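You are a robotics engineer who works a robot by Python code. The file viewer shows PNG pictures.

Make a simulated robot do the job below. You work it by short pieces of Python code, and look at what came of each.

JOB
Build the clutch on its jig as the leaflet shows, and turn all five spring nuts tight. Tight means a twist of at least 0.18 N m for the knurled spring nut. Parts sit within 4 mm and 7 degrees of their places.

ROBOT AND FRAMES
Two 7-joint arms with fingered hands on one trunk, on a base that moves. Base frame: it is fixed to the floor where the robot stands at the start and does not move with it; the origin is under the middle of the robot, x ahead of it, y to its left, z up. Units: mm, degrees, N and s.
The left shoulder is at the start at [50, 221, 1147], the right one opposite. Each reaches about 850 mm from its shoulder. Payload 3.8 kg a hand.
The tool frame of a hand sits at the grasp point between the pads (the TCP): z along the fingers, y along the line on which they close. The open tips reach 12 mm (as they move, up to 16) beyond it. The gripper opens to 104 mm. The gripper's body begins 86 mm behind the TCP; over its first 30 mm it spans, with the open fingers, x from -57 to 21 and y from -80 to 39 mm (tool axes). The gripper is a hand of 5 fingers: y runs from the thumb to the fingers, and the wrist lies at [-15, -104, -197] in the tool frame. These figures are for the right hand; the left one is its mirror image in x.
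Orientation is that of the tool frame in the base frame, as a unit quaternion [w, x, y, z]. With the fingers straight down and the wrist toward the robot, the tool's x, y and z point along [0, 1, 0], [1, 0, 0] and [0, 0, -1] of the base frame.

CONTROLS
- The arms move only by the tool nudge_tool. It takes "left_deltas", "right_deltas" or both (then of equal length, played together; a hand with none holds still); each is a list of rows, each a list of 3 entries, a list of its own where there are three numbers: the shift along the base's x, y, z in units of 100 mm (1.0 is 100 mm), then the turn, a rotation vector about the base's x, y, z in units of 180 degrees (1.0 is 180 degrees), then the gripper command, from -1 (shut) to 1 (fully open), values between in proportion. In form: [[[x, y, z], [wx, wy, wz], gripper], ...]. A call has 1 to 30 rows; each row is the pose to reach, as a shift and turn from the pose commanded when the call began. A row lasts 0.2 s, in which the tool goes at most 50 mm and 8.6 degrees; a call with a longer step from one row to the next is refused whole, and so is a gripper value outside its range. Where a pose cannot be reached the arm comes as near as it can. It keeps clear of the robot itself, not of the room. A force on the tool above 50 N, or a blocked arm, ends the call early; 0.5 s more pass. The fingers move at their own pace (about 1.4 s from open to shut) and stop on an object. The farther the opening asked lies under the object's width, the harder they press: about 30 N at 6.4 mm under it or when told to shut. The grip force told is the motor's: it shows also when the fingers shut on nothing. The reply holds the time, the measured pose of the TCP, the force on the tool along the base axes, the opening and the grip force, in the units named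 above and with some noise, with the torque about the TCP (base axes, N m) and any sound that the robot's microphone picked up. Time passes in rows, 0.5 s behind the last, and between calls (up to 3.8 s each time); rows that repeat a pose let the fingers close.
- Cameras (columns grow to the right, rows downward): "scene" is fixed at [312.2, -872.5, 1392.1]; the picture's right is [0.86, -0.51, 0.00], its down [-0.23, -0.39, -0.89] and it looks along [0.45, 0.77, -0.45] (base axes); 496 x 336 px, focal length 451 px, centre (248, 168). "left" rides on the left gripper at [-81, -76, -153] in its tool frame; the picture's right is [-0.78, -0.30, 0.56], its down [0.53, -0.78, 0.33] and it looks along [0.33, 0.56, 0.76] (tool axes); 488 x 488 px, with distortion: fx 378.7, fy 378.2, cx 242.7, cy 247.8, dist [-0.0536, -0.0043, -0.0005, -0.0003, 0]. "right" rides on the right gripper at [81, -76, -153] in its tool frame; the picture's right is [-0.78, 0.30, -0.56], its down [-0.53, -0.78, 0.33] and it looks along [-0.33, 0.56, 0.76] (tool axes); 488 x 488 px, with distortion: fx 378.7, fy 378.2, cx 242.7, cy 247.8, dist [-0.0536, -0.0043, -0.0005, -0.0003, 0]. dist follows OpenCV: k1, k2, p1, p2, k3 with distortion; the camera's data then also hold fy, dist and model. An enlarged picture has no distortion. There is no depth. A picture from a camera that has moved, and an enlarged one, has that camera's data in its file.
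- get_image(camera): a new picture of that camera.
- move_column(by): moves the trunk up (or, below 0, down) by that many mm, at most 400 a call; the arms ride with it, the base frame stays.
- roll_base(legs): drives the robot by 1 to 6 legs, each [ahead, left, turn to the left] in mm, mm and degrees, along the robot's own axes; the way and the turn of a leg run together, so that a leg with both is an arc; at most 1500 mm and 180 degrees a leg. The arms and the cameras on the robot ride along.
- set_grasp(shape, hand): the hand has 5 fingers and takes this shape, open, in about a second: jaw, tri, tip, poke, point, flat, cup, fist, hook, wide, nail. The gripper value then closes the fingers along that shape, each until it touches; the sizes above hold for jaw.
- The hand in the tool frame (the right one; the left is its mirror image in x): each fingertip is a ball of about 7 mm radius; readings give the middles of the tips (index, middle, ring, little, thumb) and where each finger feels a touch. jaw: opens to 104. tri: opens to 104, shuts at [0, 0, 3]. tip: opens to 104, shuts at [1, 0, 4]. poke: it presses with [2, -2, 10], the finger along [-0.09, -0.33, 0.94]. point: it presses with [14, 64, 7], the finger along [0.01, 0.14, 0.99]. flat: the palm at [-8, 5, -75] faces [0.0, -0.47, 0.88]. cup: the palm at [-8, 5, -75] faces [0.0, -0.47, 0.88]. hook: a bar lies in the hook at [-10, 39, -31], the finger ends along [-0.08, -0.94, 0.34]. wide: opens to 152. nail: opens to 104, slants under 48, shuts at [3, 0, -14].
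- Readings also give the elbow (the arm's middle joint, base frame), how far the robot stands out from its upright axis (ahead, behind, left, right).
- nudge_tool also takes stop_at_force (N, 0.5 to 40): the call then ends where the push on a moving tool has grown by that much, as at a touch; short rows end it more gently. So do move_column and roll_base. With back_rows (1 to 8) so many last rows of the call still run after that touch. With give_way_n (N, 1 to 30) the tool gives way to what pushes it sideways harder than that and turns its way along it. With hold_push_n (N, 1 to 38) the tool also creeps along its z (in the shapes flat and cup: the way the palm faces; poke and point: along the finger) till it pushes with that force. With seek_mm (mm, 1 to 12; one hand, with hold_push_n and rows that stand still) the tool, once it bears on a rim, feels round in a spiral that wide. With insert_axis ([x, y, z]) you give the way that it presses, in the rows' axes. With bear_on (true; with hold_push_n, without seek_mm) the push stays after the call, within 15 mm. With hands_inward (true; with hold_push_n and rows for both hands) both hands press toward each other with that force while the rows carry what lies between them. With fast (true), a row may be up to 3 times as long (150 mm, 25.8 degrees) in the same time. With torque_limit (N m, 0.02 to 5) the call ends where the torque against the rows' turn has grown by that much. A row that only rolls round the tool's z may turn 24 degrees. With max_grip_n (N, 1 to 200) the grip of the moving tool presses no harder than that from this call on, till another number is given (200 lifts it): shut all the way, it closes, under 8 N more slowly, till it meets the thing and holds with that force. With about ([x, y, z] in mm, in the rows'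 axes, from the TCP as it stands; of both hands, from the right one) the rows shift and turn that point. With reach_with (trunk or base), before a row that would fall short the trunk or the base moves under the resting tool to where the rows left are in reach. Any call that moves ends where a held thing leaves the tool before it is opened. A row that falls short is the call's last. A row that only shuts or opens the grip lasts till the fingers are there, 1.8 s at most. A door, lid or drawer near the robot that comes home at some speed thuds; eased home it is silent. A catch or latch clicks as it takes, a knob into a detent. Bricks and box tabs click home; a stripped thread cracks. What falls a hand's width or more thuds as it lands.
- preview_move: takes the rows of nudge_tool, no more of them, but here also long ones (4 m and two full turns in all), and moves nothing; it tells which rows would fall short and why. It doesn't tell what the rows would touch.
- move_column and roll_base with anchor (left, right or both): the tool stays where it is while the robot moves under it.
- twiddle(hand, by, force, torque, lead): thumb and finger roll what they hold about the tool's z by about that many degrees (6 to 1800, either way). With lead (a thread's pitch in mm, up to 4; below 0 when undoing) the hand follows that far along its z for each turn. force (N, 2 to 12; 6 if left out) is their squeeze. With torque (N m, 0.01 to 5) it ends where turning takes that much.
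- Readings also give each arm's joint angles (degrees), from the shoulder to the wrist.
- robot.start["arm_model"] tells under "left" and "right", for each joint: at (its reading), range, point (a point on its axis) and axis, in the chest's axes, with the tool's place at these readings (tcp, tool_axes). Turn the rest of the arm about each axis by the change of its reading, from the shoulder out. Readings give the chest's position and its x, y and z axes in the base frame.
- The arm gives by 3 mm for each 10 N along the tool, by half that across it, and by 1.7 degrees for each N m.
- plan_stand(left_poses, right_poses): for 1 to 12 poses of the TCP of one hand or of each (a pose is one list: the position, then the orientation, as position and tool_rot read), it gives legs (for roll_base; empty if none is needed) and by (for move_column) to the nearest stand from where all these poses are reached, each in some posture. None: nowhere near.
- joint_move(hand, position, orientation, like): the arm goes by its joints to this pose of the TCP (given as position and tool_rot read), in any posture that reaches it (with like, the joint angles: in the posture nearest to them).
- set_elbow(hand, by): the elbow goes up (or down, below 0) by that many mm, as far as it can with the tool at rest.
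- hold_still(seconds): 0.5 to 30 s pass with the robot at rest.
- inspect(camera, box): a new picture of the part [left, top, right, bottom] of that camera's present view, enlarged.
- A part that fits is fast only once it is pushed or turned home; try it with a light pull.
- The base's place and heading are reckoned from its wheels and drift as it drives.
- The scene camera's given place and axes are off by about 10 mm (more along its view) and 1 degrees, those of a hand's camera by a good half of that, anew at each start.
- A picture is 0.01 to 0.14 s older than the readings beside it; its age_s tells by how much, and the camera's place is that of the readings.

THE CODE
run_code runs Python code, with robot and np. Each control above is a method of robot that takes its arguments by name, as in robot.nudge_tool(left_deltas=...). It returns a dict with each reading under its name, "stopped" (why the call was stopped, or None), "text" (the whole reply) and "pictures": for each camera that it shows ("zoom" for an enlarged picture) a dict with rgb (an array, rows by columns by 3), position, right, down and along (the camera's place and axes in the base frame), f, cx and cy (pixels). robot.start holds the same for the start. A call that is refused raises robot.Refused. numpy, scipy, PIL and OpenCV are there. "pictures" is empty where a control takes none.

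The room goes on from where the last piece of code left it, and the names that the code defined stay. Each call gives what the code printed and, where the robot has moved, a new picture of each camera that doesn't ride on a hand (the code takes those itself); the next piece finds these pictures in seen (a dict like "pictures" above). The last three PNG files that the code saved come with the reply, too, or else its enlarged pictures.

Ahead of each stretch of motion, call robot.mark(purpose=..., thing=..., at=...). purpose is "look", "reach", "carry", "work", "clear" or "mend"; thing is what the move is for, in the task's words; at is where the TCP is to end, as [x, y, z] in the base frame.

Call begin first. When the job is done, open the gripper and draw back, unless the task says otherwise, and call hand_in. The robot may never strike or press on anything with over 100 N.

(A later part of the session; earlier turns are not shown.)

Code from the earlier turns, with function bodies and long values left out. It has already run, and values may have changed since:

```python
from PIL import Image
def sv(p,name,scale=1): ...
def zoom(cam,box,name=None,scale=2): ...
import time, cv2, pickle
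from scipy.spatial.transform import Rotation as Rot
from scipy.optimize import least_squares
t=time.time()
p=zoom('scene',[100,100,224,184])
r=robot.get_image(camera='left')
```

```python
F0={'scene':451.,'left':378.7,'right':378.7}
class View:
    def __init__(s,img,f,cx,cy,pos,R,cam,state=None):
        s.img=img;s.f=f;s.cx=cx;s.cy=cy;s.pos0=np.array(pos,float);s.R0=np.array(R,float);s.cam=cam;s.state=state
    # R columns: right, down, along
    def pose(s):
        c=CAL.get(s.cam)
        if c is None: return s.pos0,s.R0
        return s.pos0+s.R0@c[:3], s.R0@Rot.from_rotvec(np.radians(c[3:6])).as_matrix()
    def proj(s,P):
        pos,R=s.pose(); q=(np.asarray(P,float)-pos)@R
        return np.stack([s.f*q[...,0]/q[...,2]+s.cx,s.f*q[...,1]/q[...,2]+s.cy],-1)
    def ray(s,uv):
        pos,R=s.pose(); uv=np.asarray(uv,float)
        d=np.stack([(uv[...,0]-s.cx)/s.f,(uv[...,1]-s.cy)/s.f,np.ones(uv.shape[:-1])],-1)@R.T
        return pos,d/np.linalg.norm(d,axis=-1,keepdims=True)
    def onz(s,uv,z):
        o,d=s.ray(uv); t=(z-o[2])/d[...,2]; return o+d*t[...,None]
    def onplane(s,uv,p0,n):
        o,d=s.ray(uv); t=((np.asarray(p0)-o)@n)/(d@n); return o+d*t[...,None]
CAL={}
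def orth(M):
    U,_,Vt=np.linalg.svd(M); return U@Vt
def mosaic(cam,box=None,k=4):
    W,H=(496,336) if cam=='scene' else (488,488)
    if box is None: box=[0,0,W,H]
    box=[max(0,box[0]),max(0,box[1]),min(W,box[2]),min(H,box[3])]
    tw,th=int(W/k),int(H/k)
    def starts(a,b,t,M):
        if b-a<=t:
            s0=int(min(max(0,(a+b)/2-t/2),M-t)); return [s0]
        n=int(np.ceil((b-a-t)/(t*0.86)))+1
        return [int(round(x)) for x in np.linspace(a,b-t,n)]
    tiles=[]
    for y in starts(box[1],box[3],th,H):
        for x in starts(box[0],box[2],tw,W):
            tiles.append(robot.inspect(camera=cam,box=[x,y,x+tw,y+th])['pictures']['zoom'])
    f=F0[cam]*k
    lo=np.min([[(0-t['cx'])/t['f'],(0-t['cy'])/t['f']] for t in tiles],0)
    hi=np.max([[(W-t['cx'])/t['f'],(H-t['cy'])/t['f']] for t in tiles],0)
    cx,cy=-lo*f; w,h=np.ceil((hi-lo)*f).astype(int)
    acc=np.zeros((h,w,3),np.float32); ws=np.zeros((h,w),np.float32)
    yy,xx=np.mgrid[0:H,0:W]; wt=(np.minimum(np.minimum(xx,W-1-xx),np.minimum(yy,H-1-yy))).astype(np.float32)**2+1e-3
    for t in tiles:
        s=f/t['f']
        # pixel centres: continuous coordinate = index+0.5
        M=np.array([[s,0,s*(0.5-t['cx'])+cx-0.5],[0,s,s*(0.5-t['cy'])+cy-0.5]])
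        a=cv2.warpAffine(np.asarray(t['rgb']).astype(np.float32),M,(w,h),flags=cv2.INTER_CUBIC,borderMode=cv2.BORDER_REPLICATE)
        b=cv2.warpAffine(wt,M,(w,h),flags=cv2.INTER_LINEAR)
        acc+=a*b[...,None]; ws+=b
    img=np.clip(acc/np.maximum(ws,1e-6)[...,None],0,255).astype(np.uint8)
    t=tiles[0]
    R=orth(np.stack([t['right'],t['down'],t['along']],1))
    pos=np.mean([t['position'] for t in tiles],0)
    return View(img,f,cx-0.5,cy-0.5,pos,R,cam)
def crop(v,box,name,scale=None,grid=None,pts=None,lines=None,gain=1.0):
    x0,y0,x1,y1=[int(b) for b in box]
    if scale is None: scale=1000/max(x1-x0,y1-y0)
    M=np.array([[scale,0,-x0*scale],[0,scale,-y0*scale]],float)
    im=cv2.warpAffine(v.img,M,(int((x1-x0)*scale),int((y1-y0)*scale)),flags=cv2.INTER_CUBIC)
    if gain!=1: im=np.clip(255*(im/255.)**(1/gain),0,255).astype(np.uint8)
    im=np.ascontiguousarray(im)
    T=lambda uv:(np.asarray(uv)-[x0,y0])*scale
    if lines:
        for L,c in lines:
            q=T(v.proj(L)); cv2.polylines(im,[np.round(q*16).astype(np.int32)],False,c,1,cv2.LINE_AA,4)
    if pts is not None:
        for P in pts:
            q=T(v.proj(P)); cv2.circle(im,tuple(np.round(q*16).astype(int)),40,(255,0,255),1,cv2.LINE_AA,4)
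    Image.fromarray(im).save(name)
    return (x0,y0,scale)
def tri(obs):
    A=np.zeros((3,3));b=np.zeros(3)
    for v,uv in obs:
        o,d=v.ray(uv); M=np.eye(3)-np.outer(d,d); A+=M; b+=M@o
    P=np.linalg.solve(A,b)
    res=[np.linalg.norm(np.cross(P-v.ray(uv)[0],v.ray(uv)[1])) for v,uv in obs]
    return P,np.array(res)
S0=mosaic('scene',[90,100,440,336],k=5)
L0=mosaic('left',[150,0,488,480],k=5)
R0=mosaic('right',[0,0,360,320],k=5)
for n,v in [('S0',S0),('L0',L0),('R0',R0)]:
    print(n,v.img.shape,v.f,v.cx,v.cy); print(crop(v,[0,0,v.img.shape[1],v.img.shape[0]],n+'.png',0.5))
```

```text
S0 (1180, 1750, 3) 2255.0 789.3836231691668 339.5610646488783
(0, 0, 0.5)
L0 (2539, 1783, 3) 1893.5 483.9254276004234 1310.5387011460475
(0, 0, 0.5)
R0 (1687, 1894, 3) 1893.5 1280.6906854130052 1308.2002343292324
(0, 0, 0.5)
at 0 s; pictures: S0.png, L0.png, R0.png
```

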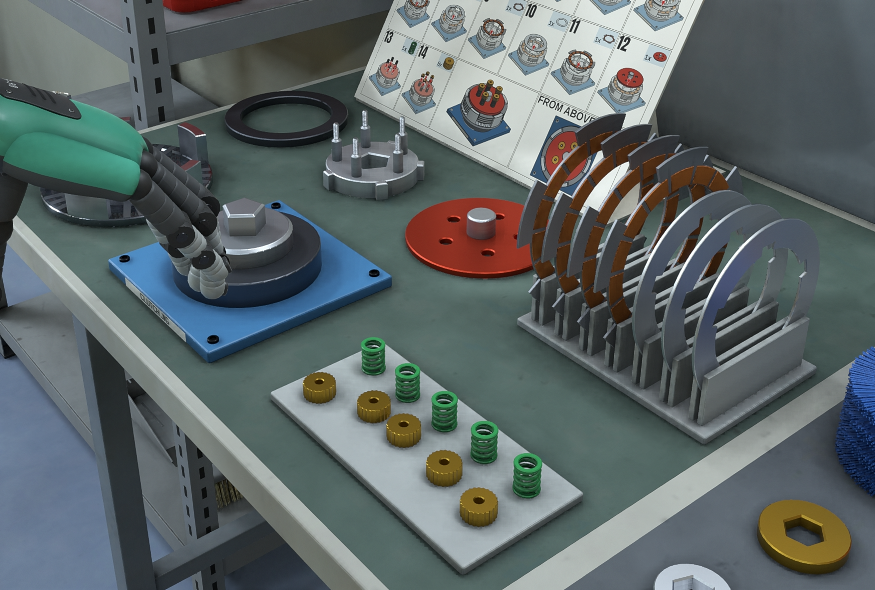

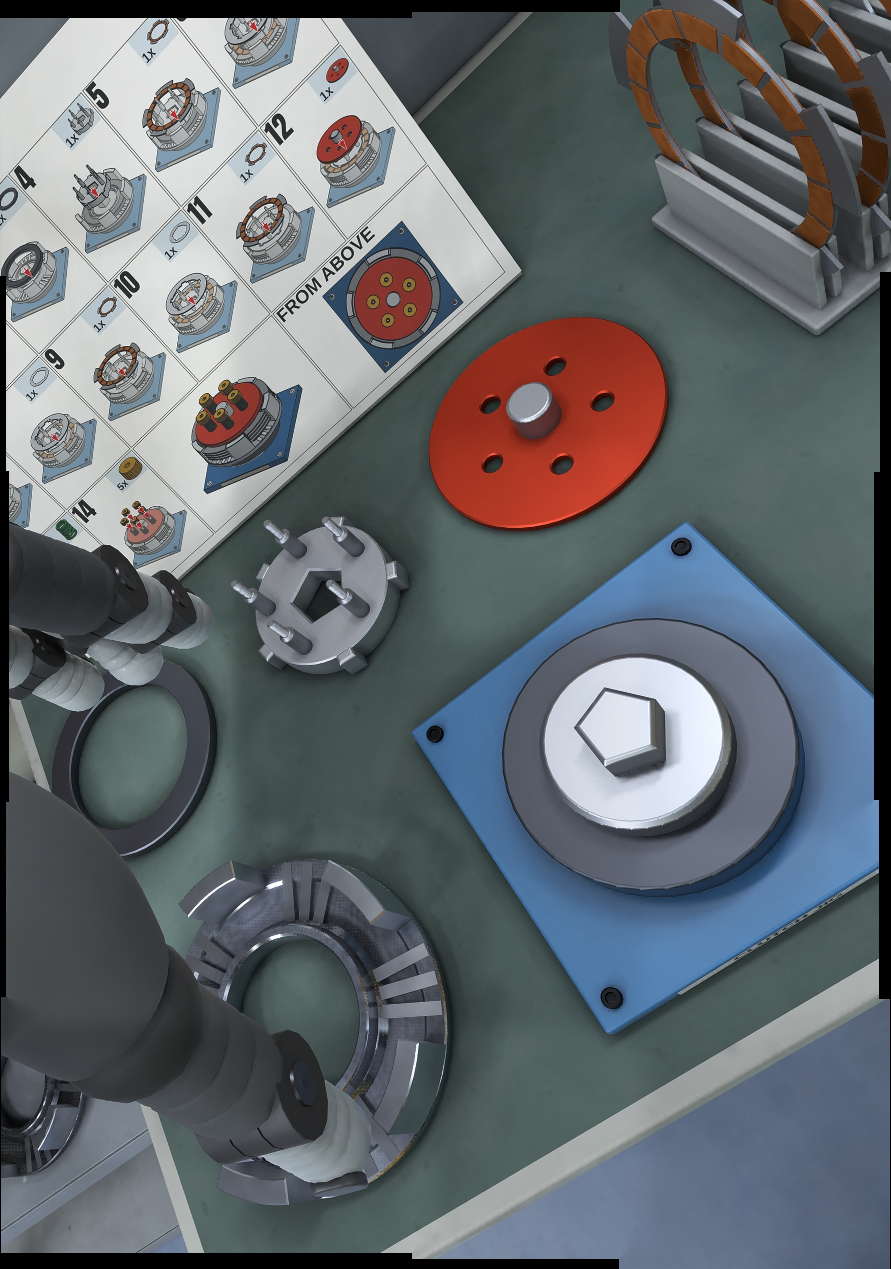

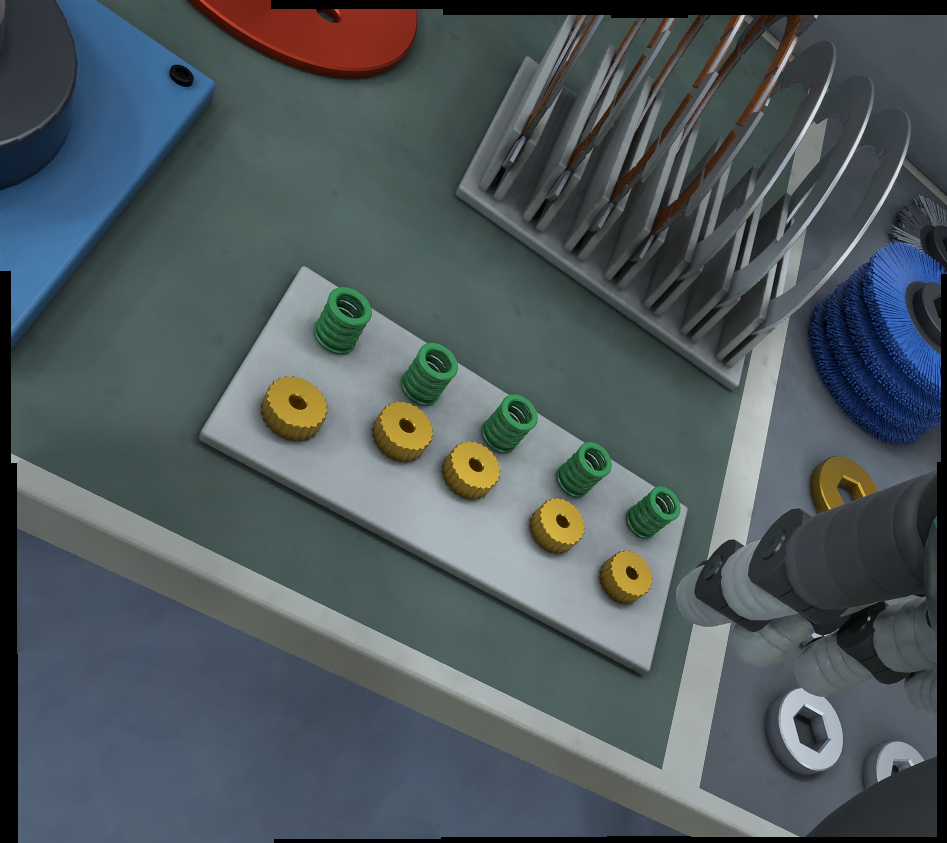

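```python
OBS={ # name: [(view,(u,v))]
'jA':[(S0,(275,205)),(L0,(435,734))],
'jB':[(S0,(374,273)),(L0,(681,547)),(R0,(181,75))],
'jD':[(S0,(125,259)),(L0,(611,998))],
'rk1':[(S0,(517,319)),(L0,(817,328)),(R0,(457,191))],
'rk2':[(S0,(703,439)),(R0,(737,384))],
't1':[(S0,(271,393)),(R0,(200,435))],
't2':[(S0,(463,568)),(R0,(648,668))],
't3':[(S0,(582,493)),(R0,(687,509))],
'knob':[(S0,(481,214)),(L0,(529,403))],
'rh1':[(S0,(453,219)),(L0,(490,404))],
'rh2':[(S0,(446,241)),(L0,(492,463))],
'rh3':[(S0,(488,253)),(L0,(562,464))],
}
for i,(a,b) in enumerate(zip([(319,380),(374,399),(404,422),(444,460),(479,500)],[(297,401),(407,425),(476,464),(563,521),(632,573)])): OBS['n%d'%i]=[(S0,a),(R0,b)]
for i,(a,b) in enumerate(zip([(373,343),(407,369),(444,397),(484,427),(527,459)],[(349,305),(437,360),(518,410),(592,459),(661,502)])): OBS['s%d'%i]=[(S0,a),(R0,b)]
for i,(a,b) in enumerate(zip([(335,126),(364,113),(402,119),(397,135),(355,139)],[(236,583),(268,523),(327,520),(332,583),(272,627)])): OBS['st%d'%i]=[(S0,a),(L0,b)]
OBS={k:[(v,np.array(uv)*2.) for v,uv in o] for k,o in OBS.items()}
def sheet(items,name,half=24,sc=4,cols=6):
    ims=[]
    for lab,v,uv in items:
        M=np.array([[sc,0,(half-uv[0])*sc],[0,sc,(half-uv[1])*sc]],float)
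        im=np.ascontiguousarray(cv2.warpAffine(v.img,M,(2*half*sc,2*half*sc),flags=cv2.INTER_CUBIC))
        c=half*sc
        cv2.line(im,(c-8,c),(c+8,c),(255,0,255),1);cv2.line(im,(c,c-8),(c,c+8),(255,0,255),1)
        cv2.putText(im,lab,(2,14),0,0.5,(255,255,0),1); ims.append(im)
    while len(ims)%cols: ims.append(np.zeros_like(ims[0]))
    Image.fromarray(np.vstack([np.hstack(ims[i:i+cols]) for i in range(0,len(ims),cols)])).save(name)
it=[(k+v.cam[0],v,uv) for k,o in OBS.items() for v,uv in o]
sheet(it[:30],'a.png'); sheet(it[30:],'b.png')
for k,o in OBS.items(): print(k,*tri(o))
```

```text
jA [722.27  53.6  846.02] [5.5 5.5]
jB [ 743.41 -116.34  855.44] [ 9.83  3.88 10.72]
jD [558.31  35.58 840.37] [4.45 4.45]
rk1 [ 814.18 -237.41  850.61] [ 8.54  5.92 10.94]
rk2 [ 825.58 -440.24  865.55] [8.36 8.36]
t1 [ 588.11 -225.24  852.16] [6.27 6.27]
t2 [ 613.03 -453.02  860.97] [6.2 6.2]
t3 [ 716.29 -440.06  863.97] [6.62 6.62]
knob [870.97 -93.46 863.75] [3.58 3.58]
rh1 [865.65 -73.68 864.25] [20.63 20.63]
rh2 [866.18 -54.91 823.95] [14.53 14.53]
rh3 [871.36 -92.58 810.5 ] [8.11 8.11]
n0 [ 618.18 -248.56  869.25] [6.98 6.98]
n1 [ 641.5  -291.43  871.2 ] [6.9 6.9]
n2 [ 645.84 -326.77  872.69] [6.57 6.57]
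n3 [ 647.74 -376.36  874.18] [6.38 6.38]
n4 [ 646.56 -420.2   874.28] [6.31 6.31]
s0 [ 668.33 -242.68  882.55] [7.58 7.58]
s1 [ 672.65 -286.43  884.06] [7.34 7.34]
s2 [ 677.61 -329.63  885.09] [7.16 7.16]
s3 [ 682.09 -372.87  885.73] [6.22 6.22]
s4 [ 687.09 -415.42  886.66] [5.8 5.8]
st0 [834.36 108.26 901.29] [23.01 23.01]
st1 [841.93  65.39 927.6 ] [17.79 17.79]
st2 [855.41  37.83 912.84] [2.01 2.01]
st3 [853.04  60.86 878.76] [12.8 12.8]
st4 [844.81 115.14 863.79] [1.67 1.67]
at 0 s; pictures: a.png, b.png
```

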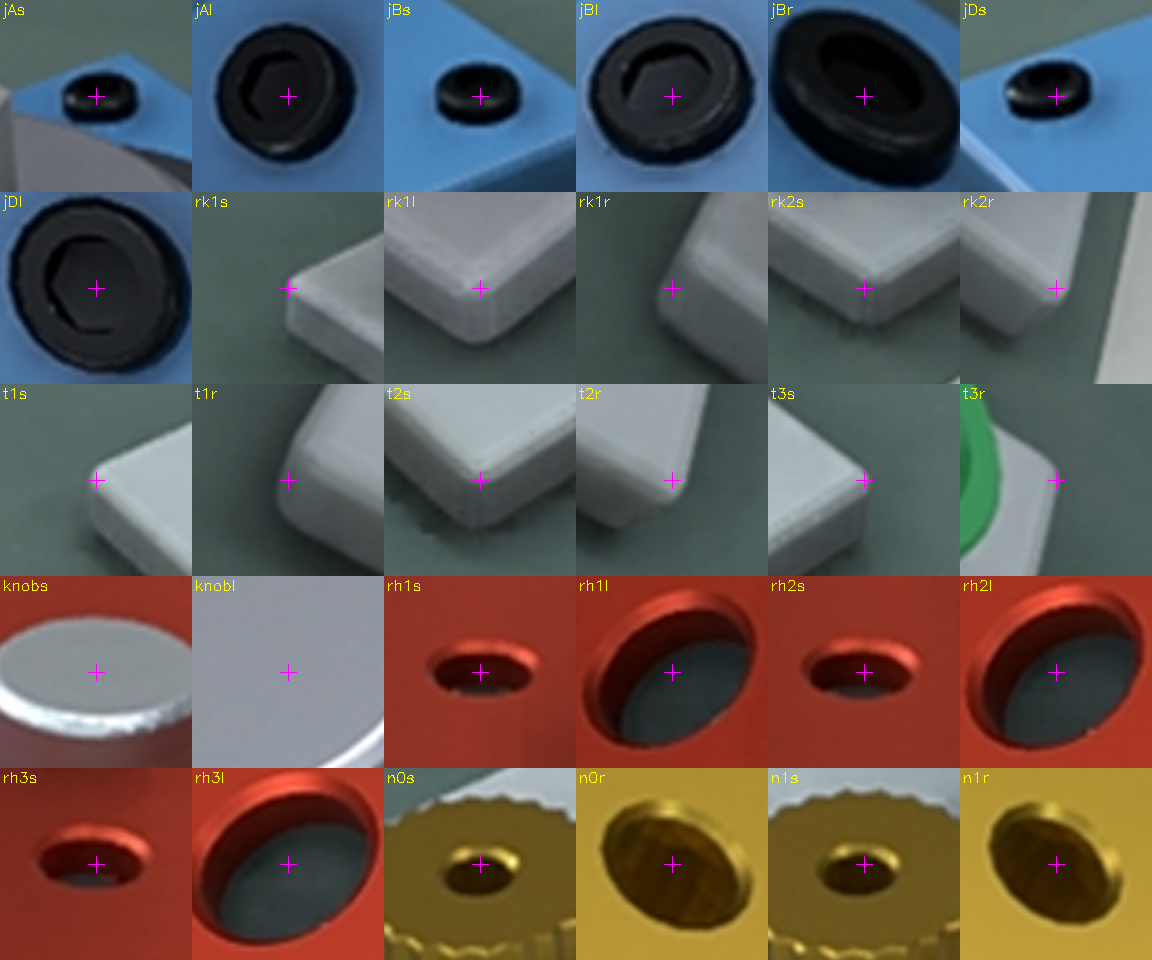

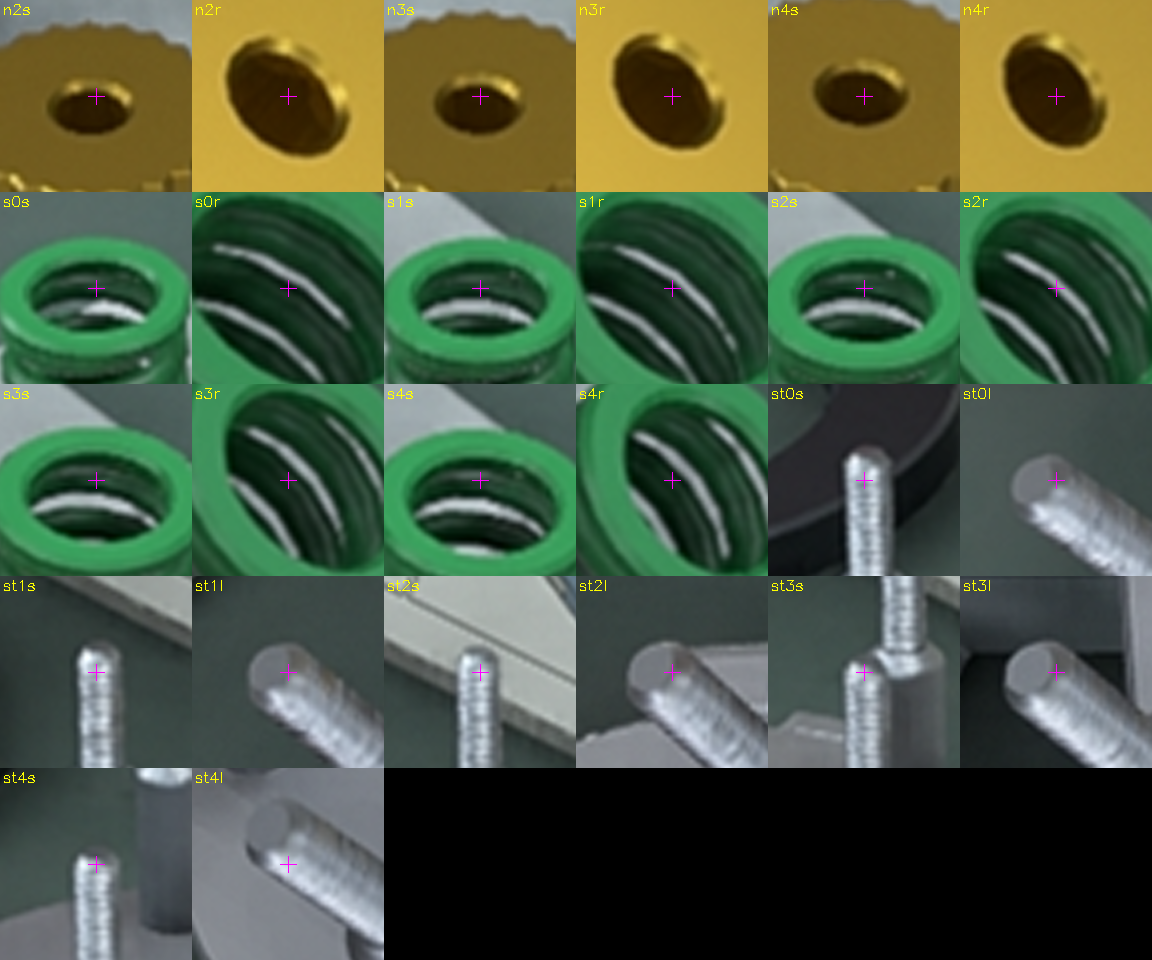

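```python
def adj(k,i,du,dv): 
    v,uv=OBS[k][i]; OBS[k][i]=(v,uv+np.array([du,dv])/4.)
adj('jA',0,3,-6);adj('jA',1,-5,-4);adj('jB',0,-2,-9);adj('jB',1,-3,-10);adj('jB',2,5,-20);adj('jD',0,-8,-13);adj('jD',1,-3,-7)
adj('rk1',0,3,-2);adj('rk1',1,-2,0);adj('rk1',2,5,-12);adj('rk2',0,2,-3);adj('rk2',1,3,2)
adj('t1',0,2,0);adj('t1',1,5,-20);adj('t2',0,-2,0);adj('t2',1,2,8);adj('t3',0,-2,0);adj('t3',1,-2,-3)
adj('knob',0,0,-5)
adj('rh1',0,2,-5);adj('rh1',1,-3,-5);adj('rh2',0,-3,-5);adj('rh2',1,-3,-5);adj('rh3',0,-5,-8);adj('rh3',1,-3,-8)
for i,(a,b) in enumerate([((0,4),(4,0)),((-5,4),(0,-1)),((-5,10),(-1,0)),((-1,7),(-3,-4)),((-3,-3),(-1,-6))]): adj('n%d'%i,0,*a);adj('n%d'%i,1,*b)
for i,(a,b) in enumerate([((-2,8),(0,-3)),((3,8),(-3,-3)),((3,8),(6,0)),((5,15),(18,0)),((2,12),(22,0))]): adj('s%d'%i,0,*a);adj('s%d'%i,1,*b)
for i,(a,b) in enumerate([((3,-25),(-20,0)),((3,-19),(-15,0)),((-2,-17),(-20,-2)),((2,-6),(-26,0)),((0,-8),(-20,-38))]): adj('st%d'%i,0,*a);adj('st%d'%i,1,*b)
Ls=[OBS['st%d'%i][1] for i in range(5)]
for i in range(5): OBS['st%d'%i][1]=Ls[(i-1)%5]
OBS['rh1'][1],OBS['rh2'][1],OBS['rh3'][1]=OBS['rh2'][1],OBS['rh3'][1],(L0,np.array([1204.,801.]))
GROUPS=[['jA','jB','jD'],['rk1','rk2'],['t1','t2','t3'],['rh1','rh2','rh3'],['n%d'%i for i in range(5)],['s%d'%i for i in range(5)],['st%d'%i for i in range(5)]]
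PRI={'scene':[7,7,12,.7,.7,.7],'left':[4,4,6,.4,.4,.4],'right':[4,4,6,.4,.4,.4]}
def bundle(OBS,GROUPS,extra=None,sig=1.5,verbose=True):
    names=list(OBS); cams=['scene','left','right']
    P0=np.array([tri(OBS[k])[0] for k in names])
    x0=np.r_[np.concatenate([CAL.get(c,np.zeros(6)) for c in cams]),P0.ravel()]
    def f(x):
        for i,c in enumerate(cams): CAL[c]=x[6*i:6*i+6]
        P=dict(zip(names,x[18:].reshape(-1,3)))
        r=[CAL[c]/PRI[c] for c in cams]
        for k in names:
            for v,uv in OBS[k]: r.append((v.proj(P[k])-uv)/sig)
        for g in GROUPS:
            z=np.array([P[k][2] for k in g]); r.append((z-z.mean())/0.15)
        if extra: r.append(extra(P))
        return np.concatenate(r)
    s=least_squares(f,x0,loss='soft_l1',f_scale=2); f(s.x)
    P=dict(zip(names,s.x[18:].reshape(-1,3)))
    if verbose:
        for c in cams: print(c,CAL[c])
        for k in names: print(k,P[k],np.array([np.linalg.norm(v.proj(P[k])-uv) for v,uv in OBS[k]]))
    return P
PT=bundle(OBS,GROUPS)
print(np.linalg.norm(PT['jA']-PT['jB']),np.linalg.norm(PT['jA']-PT['jD']))
```

```text
scene [ 3.22 -3.94 -3.93  0.46  0.07  0.86]
left [  1.    -0.48 -11.33   0.16   0.02   0.01]
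right [-4.32 -0.94  6.31 -0.13 -0.78  0.02]
jA [718.53  45.07 865.45] [0.28 0.17]
jB [ 738.3  -118.39  865.46] [1.27 1.22 1.63]
jD [555.48  25.91 865.45] [0.89 0.37]
rk1 [ 809.99 -237.85  856.56] [0.76 2.02 2.98]
rk2 [ 833.26 -432.91  856.6 ] [2.2 2.3]
t1 [ 587.69 -219.64  857.43] [1.22 0.65]
t2 [ 614.77 -444.6   857.45] [1.35 1.12]
t3 [ 720.63 -431.88  857.46] [0.67 0.4 ]
knob [866.93 -99.79 877.56] [2.81 1.59]
rh1 [860.95 -62.79 857.63] [0.13 0.09]
rh2 [830.54 -95.47 857.64] [0.44 0.14]
rh3 [ 851.72 -134.09  857.63] [0.46 0.35]
n0 [ 618.65 -242.33  871.11] [0.7  0.22]
n1 [ 642.49 -284.16  871.11] [0.42 0.19]
n2 [ 647.26 -319.15  871.1 ] [0.08 0.06]
n3 [ 650.05 -368.19  871.09] [0.12 0.1 ]
n4 [ 648.92 -411.66  871.08] [0.69 0.45]
s0 [ 670.2  -235.71  882.12] [0.56 0.34]
s1 [ 675.27 -278.92  882.11] [0.32 0.21]
s2 [ 680.66 -322.3   882.13] [0.47 0.4 ]
s3 [ 685.16 -366.12  882.11] [0.92 0.82]
s4 [ 690.42 -408.69  882.13] [1.64 1.04]
st0 [815.78  94.42 912.85] [0.63 0.39]
st1 [858.   106.86 912.85] [0.63 0.38]
st2 [882.88  70.52 912.84] [0.21 0.11]
st3 [856.29  35.38 912.84] [0.66 0.24]
st4 [814.63  50.14 912.85] [0.29 0.19]
164.64989758524507 164.16772372579968
at 0 s; pictures: none, as the robot has not moved
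```

```python
def circ(c,r,z=None,a0=0,a1=360,n=90):
    a=np.radians(np.linspace(a0,a1,n)); z=c[2] if z is None else z
    return np.stack([c[0]+r*np.cos(a),c[1]+r*np.sin(a),np.full(n,z)],1)
def ortho(v,c,z,half,name=None,size=900,step=10,lines=None,gain=1.0,grid=True):
    # top view: image up = +x, image left = +y
    s=size/(2*half); g=(np.arange(size)+0.5)/s-half
    X=c[0]-g[:,None]+0*g[None,:]; Y=c[1]-g[None,:]+0*g[:,None]
    uv=v.proj(np.stack([X,Y,np.full_like(X,z)],-1)).astype(np.float32)
    im=cv2.remap(v.img,uv[...,0],uv[...,1],cv2.INTER_CUBIC)
    if gain!=1: im=np.clip(255*(im/255.)**(1/gain),0,255).astype(np.uint8)
    T=lambda P:np.stack([(c[1]-np.asarray(P)[...,1]+half)*s-0.5,(c[0]-np.asarray(P)[...,0]+half)*s-0.5],-1)
    if grid:
        for x in np.arange(np.ceil((c[0]-half)/step)*step,c[0]+half,step):
            for y in np.arange(np.ceil((c[1]-half)/step)*step,c[1]+half,step):
                q=np.round(T([x,y])).astype(int); cv2.circle(im,tuple(q),1,(255,255,0),-1)
            q=T([x,c[1]+half]); cv2.putText(im,'%d'%x,(0,int(q[1])+4),0,0.38,(255,255,0),1)
        for y in np.arange(np.ceil((c[1]-half)/step)*step,c[1]+half,step):
            q=T([c[0]+half,y]); cv2.putText(im,'%d'%y,(int(q[0])-12,10),0,0.33,(255,255,0),1)
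    for L,col in (lines or []):
        cv2.polylines(im,[np.round(T(L)*16).astype(np.int32)],False,col,1,cv2.LINE_AA,4)
    if name: Image.fromarray(im).save(name)
    return im
JC=(PT['jB']+PT['jD'])/2
print(JC)
print(crop(S0,[300,350,700,650],'a.png',2.5))
print(crop(L0,[960,1200,1660,1850],'b.png',1.5))
```

```text
[646.89 -46.24 865.45]
(300, 350, 2.5)
(960, 1200, 1.5)
at 0 s; pictures: a.png, b.png
```

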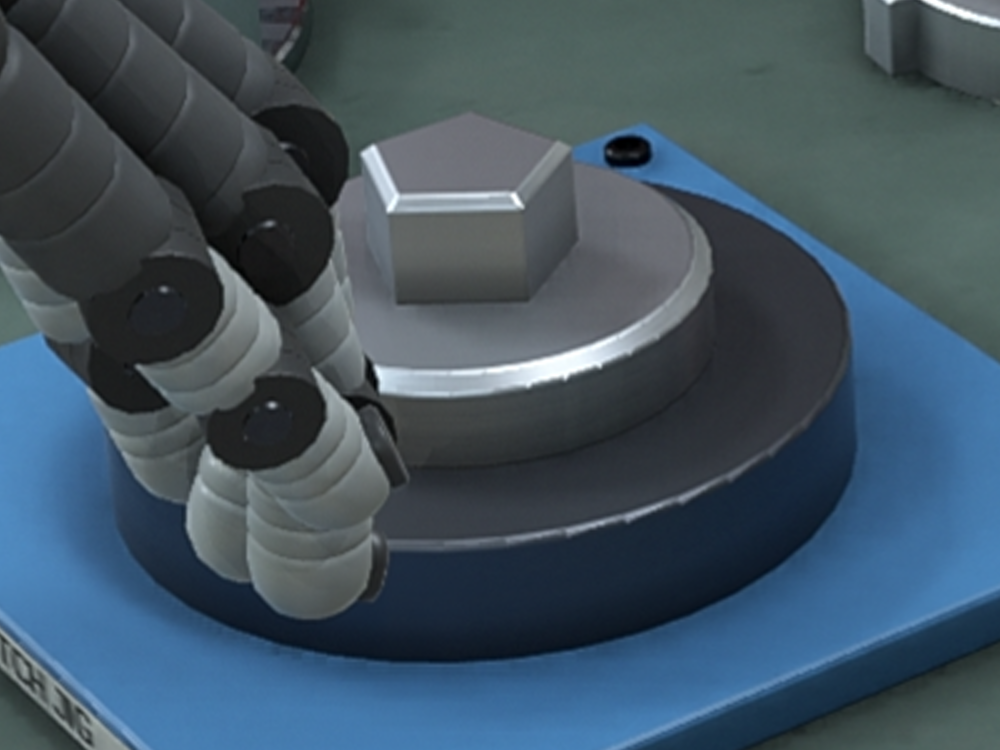

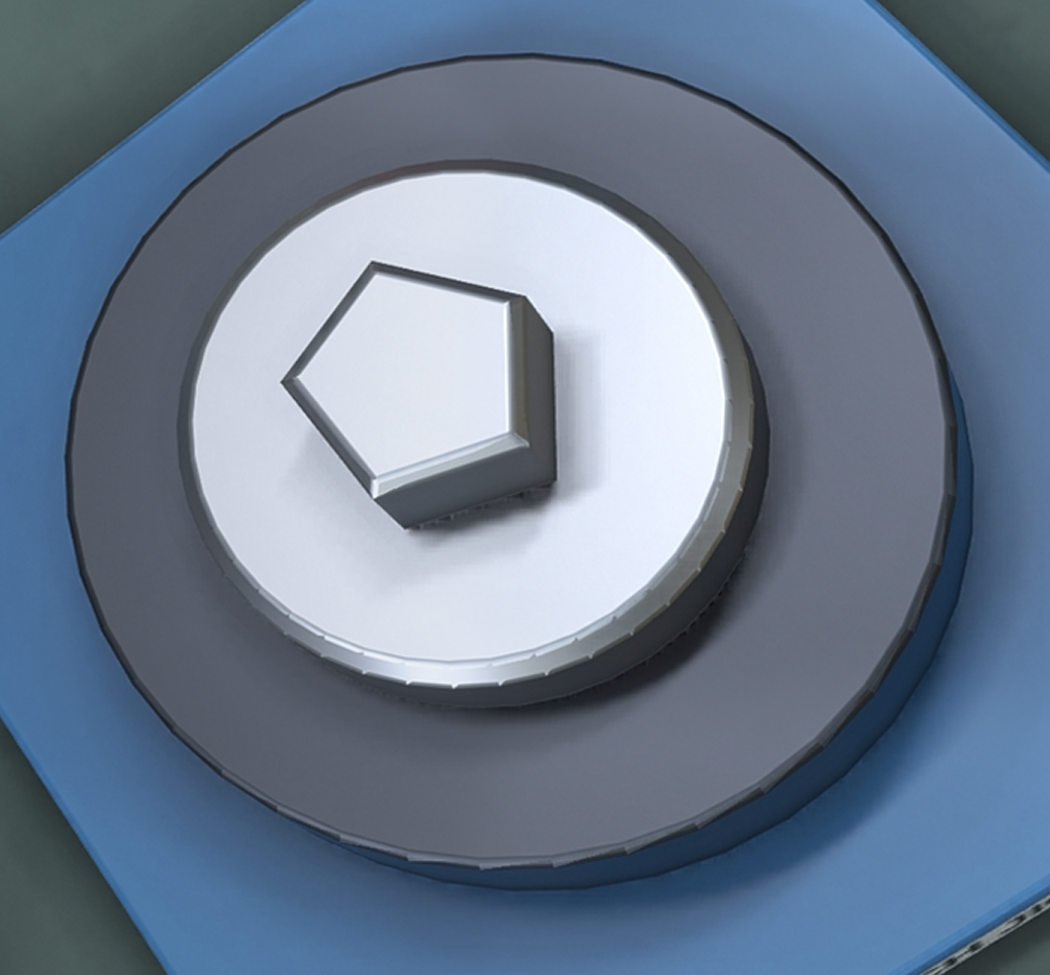

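```python
def U(c,uv): return np.array(uv,float)/c[2]+np.array(c[:2])
cs=(300,350,2.5); cl=(960,1200,1.5)
for k,a,b in [('p0',(388,210),(375,499)),('p1',(523,209),(529,443)),('p2',(571,148),(527,297)),('p4',(361,155),(281,381)),('q0',(396,303),(407,529)),('q1',(528,300),(556,481)),('q2',(578,236),(553,333))]:
    OBS[k]=[(S0,U(cs,a)),(L0,U(cl,b))]
GROUPS+=[['p0','p1','p2','p4'],['q0','q1','q2']]
PT=bundle(OBS,GROUPS,verbose=False); print(CAL)
for k in ['p0','p1','p2','p4','q0','q1','q2']: print(k,PT[k],tri(OBS[k])[1])
pp=np.array([PT['p0'],PT['p1'],PT['p2'],L0.onz(U(cl,(373,262)),PT['p0'][2]),PT['p4']]); c=pp.mean(0); print(c,np.linalg.norm(pp-c,axis=1),np.degrees(np.arctan2(*(pp-c)[:,[1,0]].T))%72)
def fitcirc(obs,x0,fix=None):
    # obs: [(view, Nx2 px)], x=(cx,cy,z,r)
    x0=np.array(x0,float); free=[i for i in range(4) if not(fix and i in fix)]
    def f(y):
        x=x0.copy(); x[free]=y
        return np.concatenate([np.linalg.norm(v.onz(np.array(uv),x[2])[:,:2]-x[:2],axis=1)-x[3] for v,uv in obs])
    s=least_squares(f,x0[free],loss='soft_l1',f_scale=0.3); x=x0.copy(); x[free]=s.x
    return x,np.abs(f(s.x)).max()
print('seat top edge',fitcirc([(L0,U(cl,[(66,460),(540,54),(955,440),(480,868),(840,180),(150,700),(200,170),(830,748)])),(S0,U(cs,[(849,320),(450,550),(630,521),(790,440)]))],[647,-46,885,65]))
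print('boss lower chamfer',fitcirc([(L0,U(cl,[(178,420),(485,160),(754,420),(455,688),(634,632),(290,636)])),(S0,U(cs,[(713,270),(450,396),(600,372)]))],[647,-46,900,40]))
print('boss top',fitcirc([(L0,U(cl,[(192,420),(485,171),(727,420),(455,662),(618,620)])),(S0,U(cs,[(696,255),(450,367)]))],[647,-46,900,40]))
c=PT['jB']/2+PT['jD']/2;print(c)
print('boss foot',fitcirc([(L0,U(cl,[(769,440),(500,707)])),(S0,U(cs,[(715,345),(470,467),(620,437)]))],[c[0],c[1],885,40],fix=[0,1]))
print('seat foot',fitcirc([(L0,U(cl,[(973,480),(560,889)])),(S0,U(cs,[(856,440),(450,661),(700,612),(118,520)]))],[c[0],c[1],865,65],fix=[0,1]))
print(crop(L0,[340,1690,940,2440],'a.png',1.5,gain=1.4))
print(crop(S0,[60,160,720,470],'b.png',1.8,gain=1.4))
```

```text
{'scene': array([-2.83, -3.92, -2.7 ,  0.48,  0.23,  0.67]), 'left': array([-0.45, -5.69, -7.88, -0.58,  0.15,  0.02]), 'right': array([-6.89,  1.64,  5.99,  0.17, -0.87,  0.15])}
p0 [636.32 -30.27 916.26] [1.69 1.69]
p1 [633.38 -53.44 916.33] [8.55 8.55]
p2 [653.05 -64.53 916.33] [4.46 4.46]
p4 [659.66 -27.14 916.28] [12.32 12.32]
q0 [635.32 -30.61 900.33] [1.56 1.56]
q1 [631.51 -53.02 900.4 ] [9.01 9.01]
q2 [651.98 -64.47 900.41] [4.7 4.7]
[650.42 -44.76 916.29] [20.22 19.12 19.95 19.62 19.9 ] [62.23 62.99 61.57 61.25 62.32]
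seat top edge (array([646.98, -44.99, 885.36,  66.88]), np.float64(2.461946842128029))
boss lower chamfer (array([647.62, -44.89, 900.4 ,  42.41]), np.float64(2.475889429981528))
boss top (array([647.1 , -45.03, 904.31,  39.38]), np.float64(1.8163982149481015))
[646.32 -44.37 865.3 ]
boss foot (array([646.32, -44.37, 885.06,  41.27]), np.float64(0.9937421807567475))
seat foot (array([646.32, -44.37, 861.56,  66.31]), np.float64(2.3342687858854987))
(340, 1690, 1.5)
(60, 160, 1.8)
at 0 s; pictures: a.png, b.png
```

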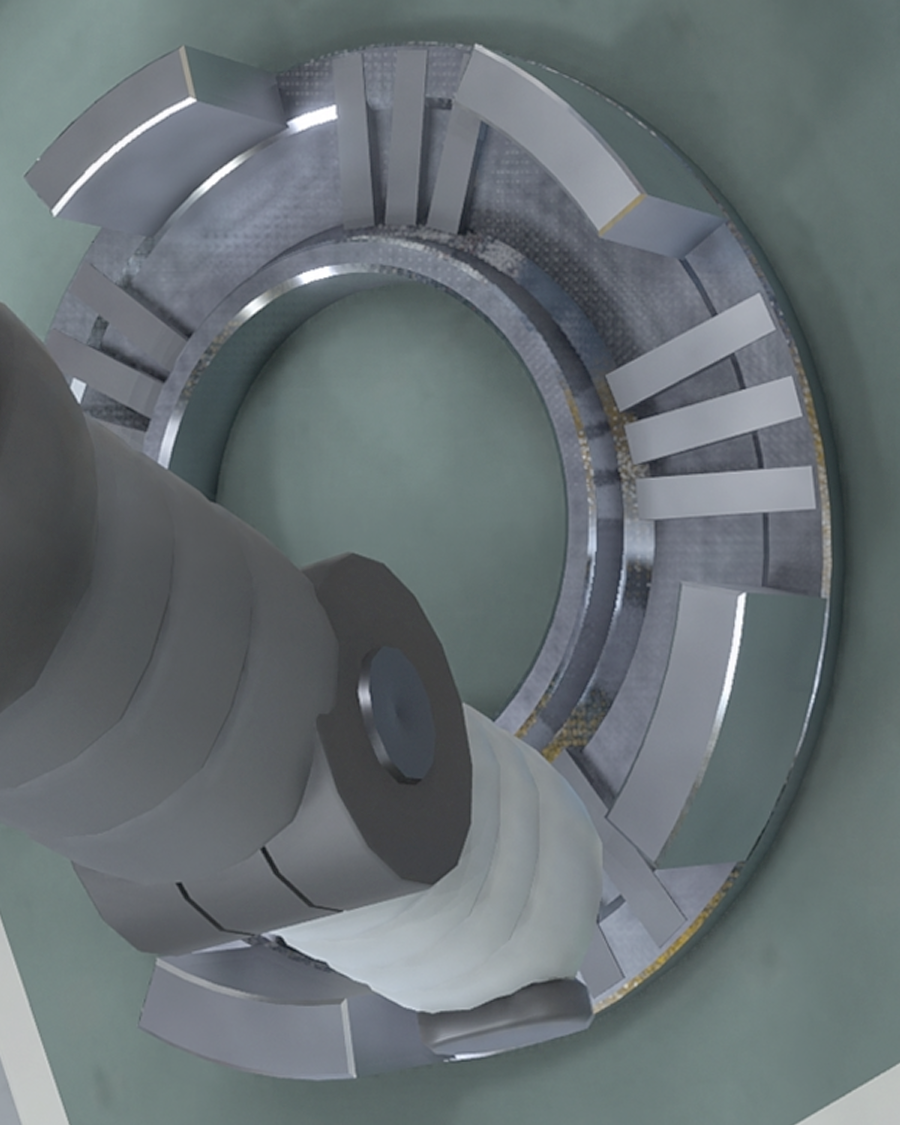

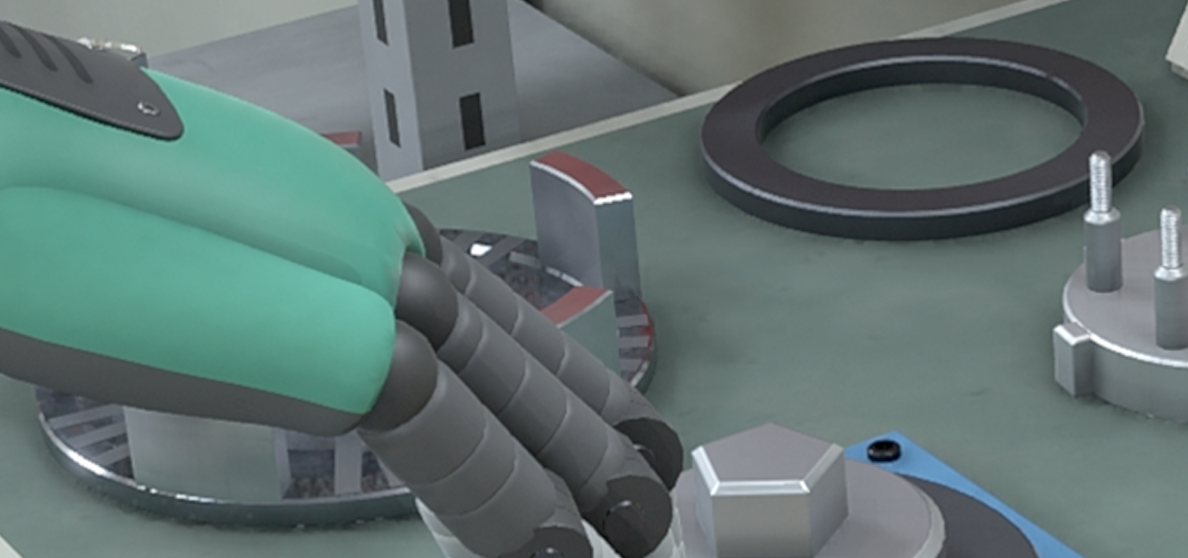

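```python
for k,a,b in [('p0',(388,210),(529,443)),('p1',(523,209),(527,297)),('p2',(571,148),(373,262)),('p4',(361,155),(375,499)),('q0',(396,303),(556,481)),('q1',(528,300),(553,333))]:
    OBS[k]=[(S0,U(cs,a)),(L0,U(cl,b))]
del OBS['q2']; GROUPS[-1]=['q0','q1']
PT=bundle(OBS,GROUPS,verbose=False); print(CAL)
for k in ['p0','p1','p2','p4','q0','q1']: print(k,PT[k],tri(OBS[k])[1])
pp=np.array([PT['p0'],PT['p1'],PT['p2'],L0.onz(U(cl,(281,381)),PT['p0'][2]),PT['p4']]); c=pp.mean(0); print(c,np.linalg.norm(pp-c,axis=1),np.degrees(np.arctan2(*(pp-c)[:,[1,0]].T))%72)
print('seat top edge',fitcirc([(L0,U(cl,[(66,460),(540,54),(955,440),(480,868),(840,180),(150,700),(200,170),(830,748)])),(S0,U(cs,[(849,320),(450,550),(630,521),(790,440)]))],[647,-46,885,65]))
print('boss lower chamfer',fitcirc([(L0,U(cl,[(178,420),(485,160),(754,420),(455,688),(634,632),(290,636)])),(S0,U(cs,[(713,270),(450,396),(600,372)]))],[647,-46,900,40]))
print('boss top',fitcirc([(L0,U(cl,[(192,420),(485,171),(727,420),(455,662),(618,620)])),(S0,U(cs,[(696,255),(450,367)]))],[647,-46,900,40]))
c=PT['jB']/2+PT['jD']/2;print(c)
cb=(340,1690,1.5); cs2=(60,160,1.8)
# basket finger corners
for a,b in [((594,206),(195,97)),((633,197),(185,47)),((531,163),(55,216)),((560,151),(24,176)),((612,293),(476,45))]:
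    print(tri([(S0,U(cs2,a)),(L0,U(cb,b))]))
print(crop(L0,[80,1290,460,1740],'a.png',2,gain=1.4))
print(crop(L0,[440,1010,840,1370],'b.png',2.5,gain=1.2))
print(crop(S0,[630,200,870,410],'c.png',4,gain=1.2))
```

```text
{'scene': array([ 3.93, -3.94, -4.11,  0.46,  0.06,  0.88]), 'left': array([  1.19,   0.05, -11.56,   0.25,  -0.01,  -0.  ]), 'right': array([-3.98, -1.28,  6.28, -0.16, -0.77,  0.01])}
p0 [629.67 -55.01 923.46] [0.31 0.31]
p1 [649.37 -66.25 923.43] [0.14 0.14]
p2 [666.32 -50.42 923.44] [0.01 0.01]
p4 [633.56 -32.27 923.43] [0.04 0.04]
q0 [629.05 -54.59 904.93] [0.03 0.03]
q1 [649.39 -66.11 904.93] [0.04 0.04]
[647.18 -46.67 923.45] [19.4  19.7  19.5  19.87 19.82] [61.46 60.37 60.91 60.39 61.42]
seat top edge (array([647.  , -46.54, 885.7 ,  67.27]), np.float64(0.728938183650726))
boss lower chamfer (array([647.43, -46.5 , 900.97,  42.77]), np.float64(0.679806840239344))
boss top (array([646.84, -46.78, 905.55,  39.61]), np.float64(1.0665037183645367))
[647.1  -46.44 865.61]
(array([691.7 , 182.33, 893.36]), array([0.62, 0.62]))
(array([702.7 , 180.84, 893.73]), array([0.3, 0.3]))
(array([685.62, 220.01, 894.27]), array([0.25, 0.25]))
(array([696.72, 224.79, 893.76]), array([0.37, 0.37]))
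(array([672.73, 122.9 , 893.56]), array([0.05, 0.05]))
(80, 1290, 2)
(440, 1010, 2.5)
(630, 200, 4)
at 0 s; pictures: a.png, b.png, c.png
```

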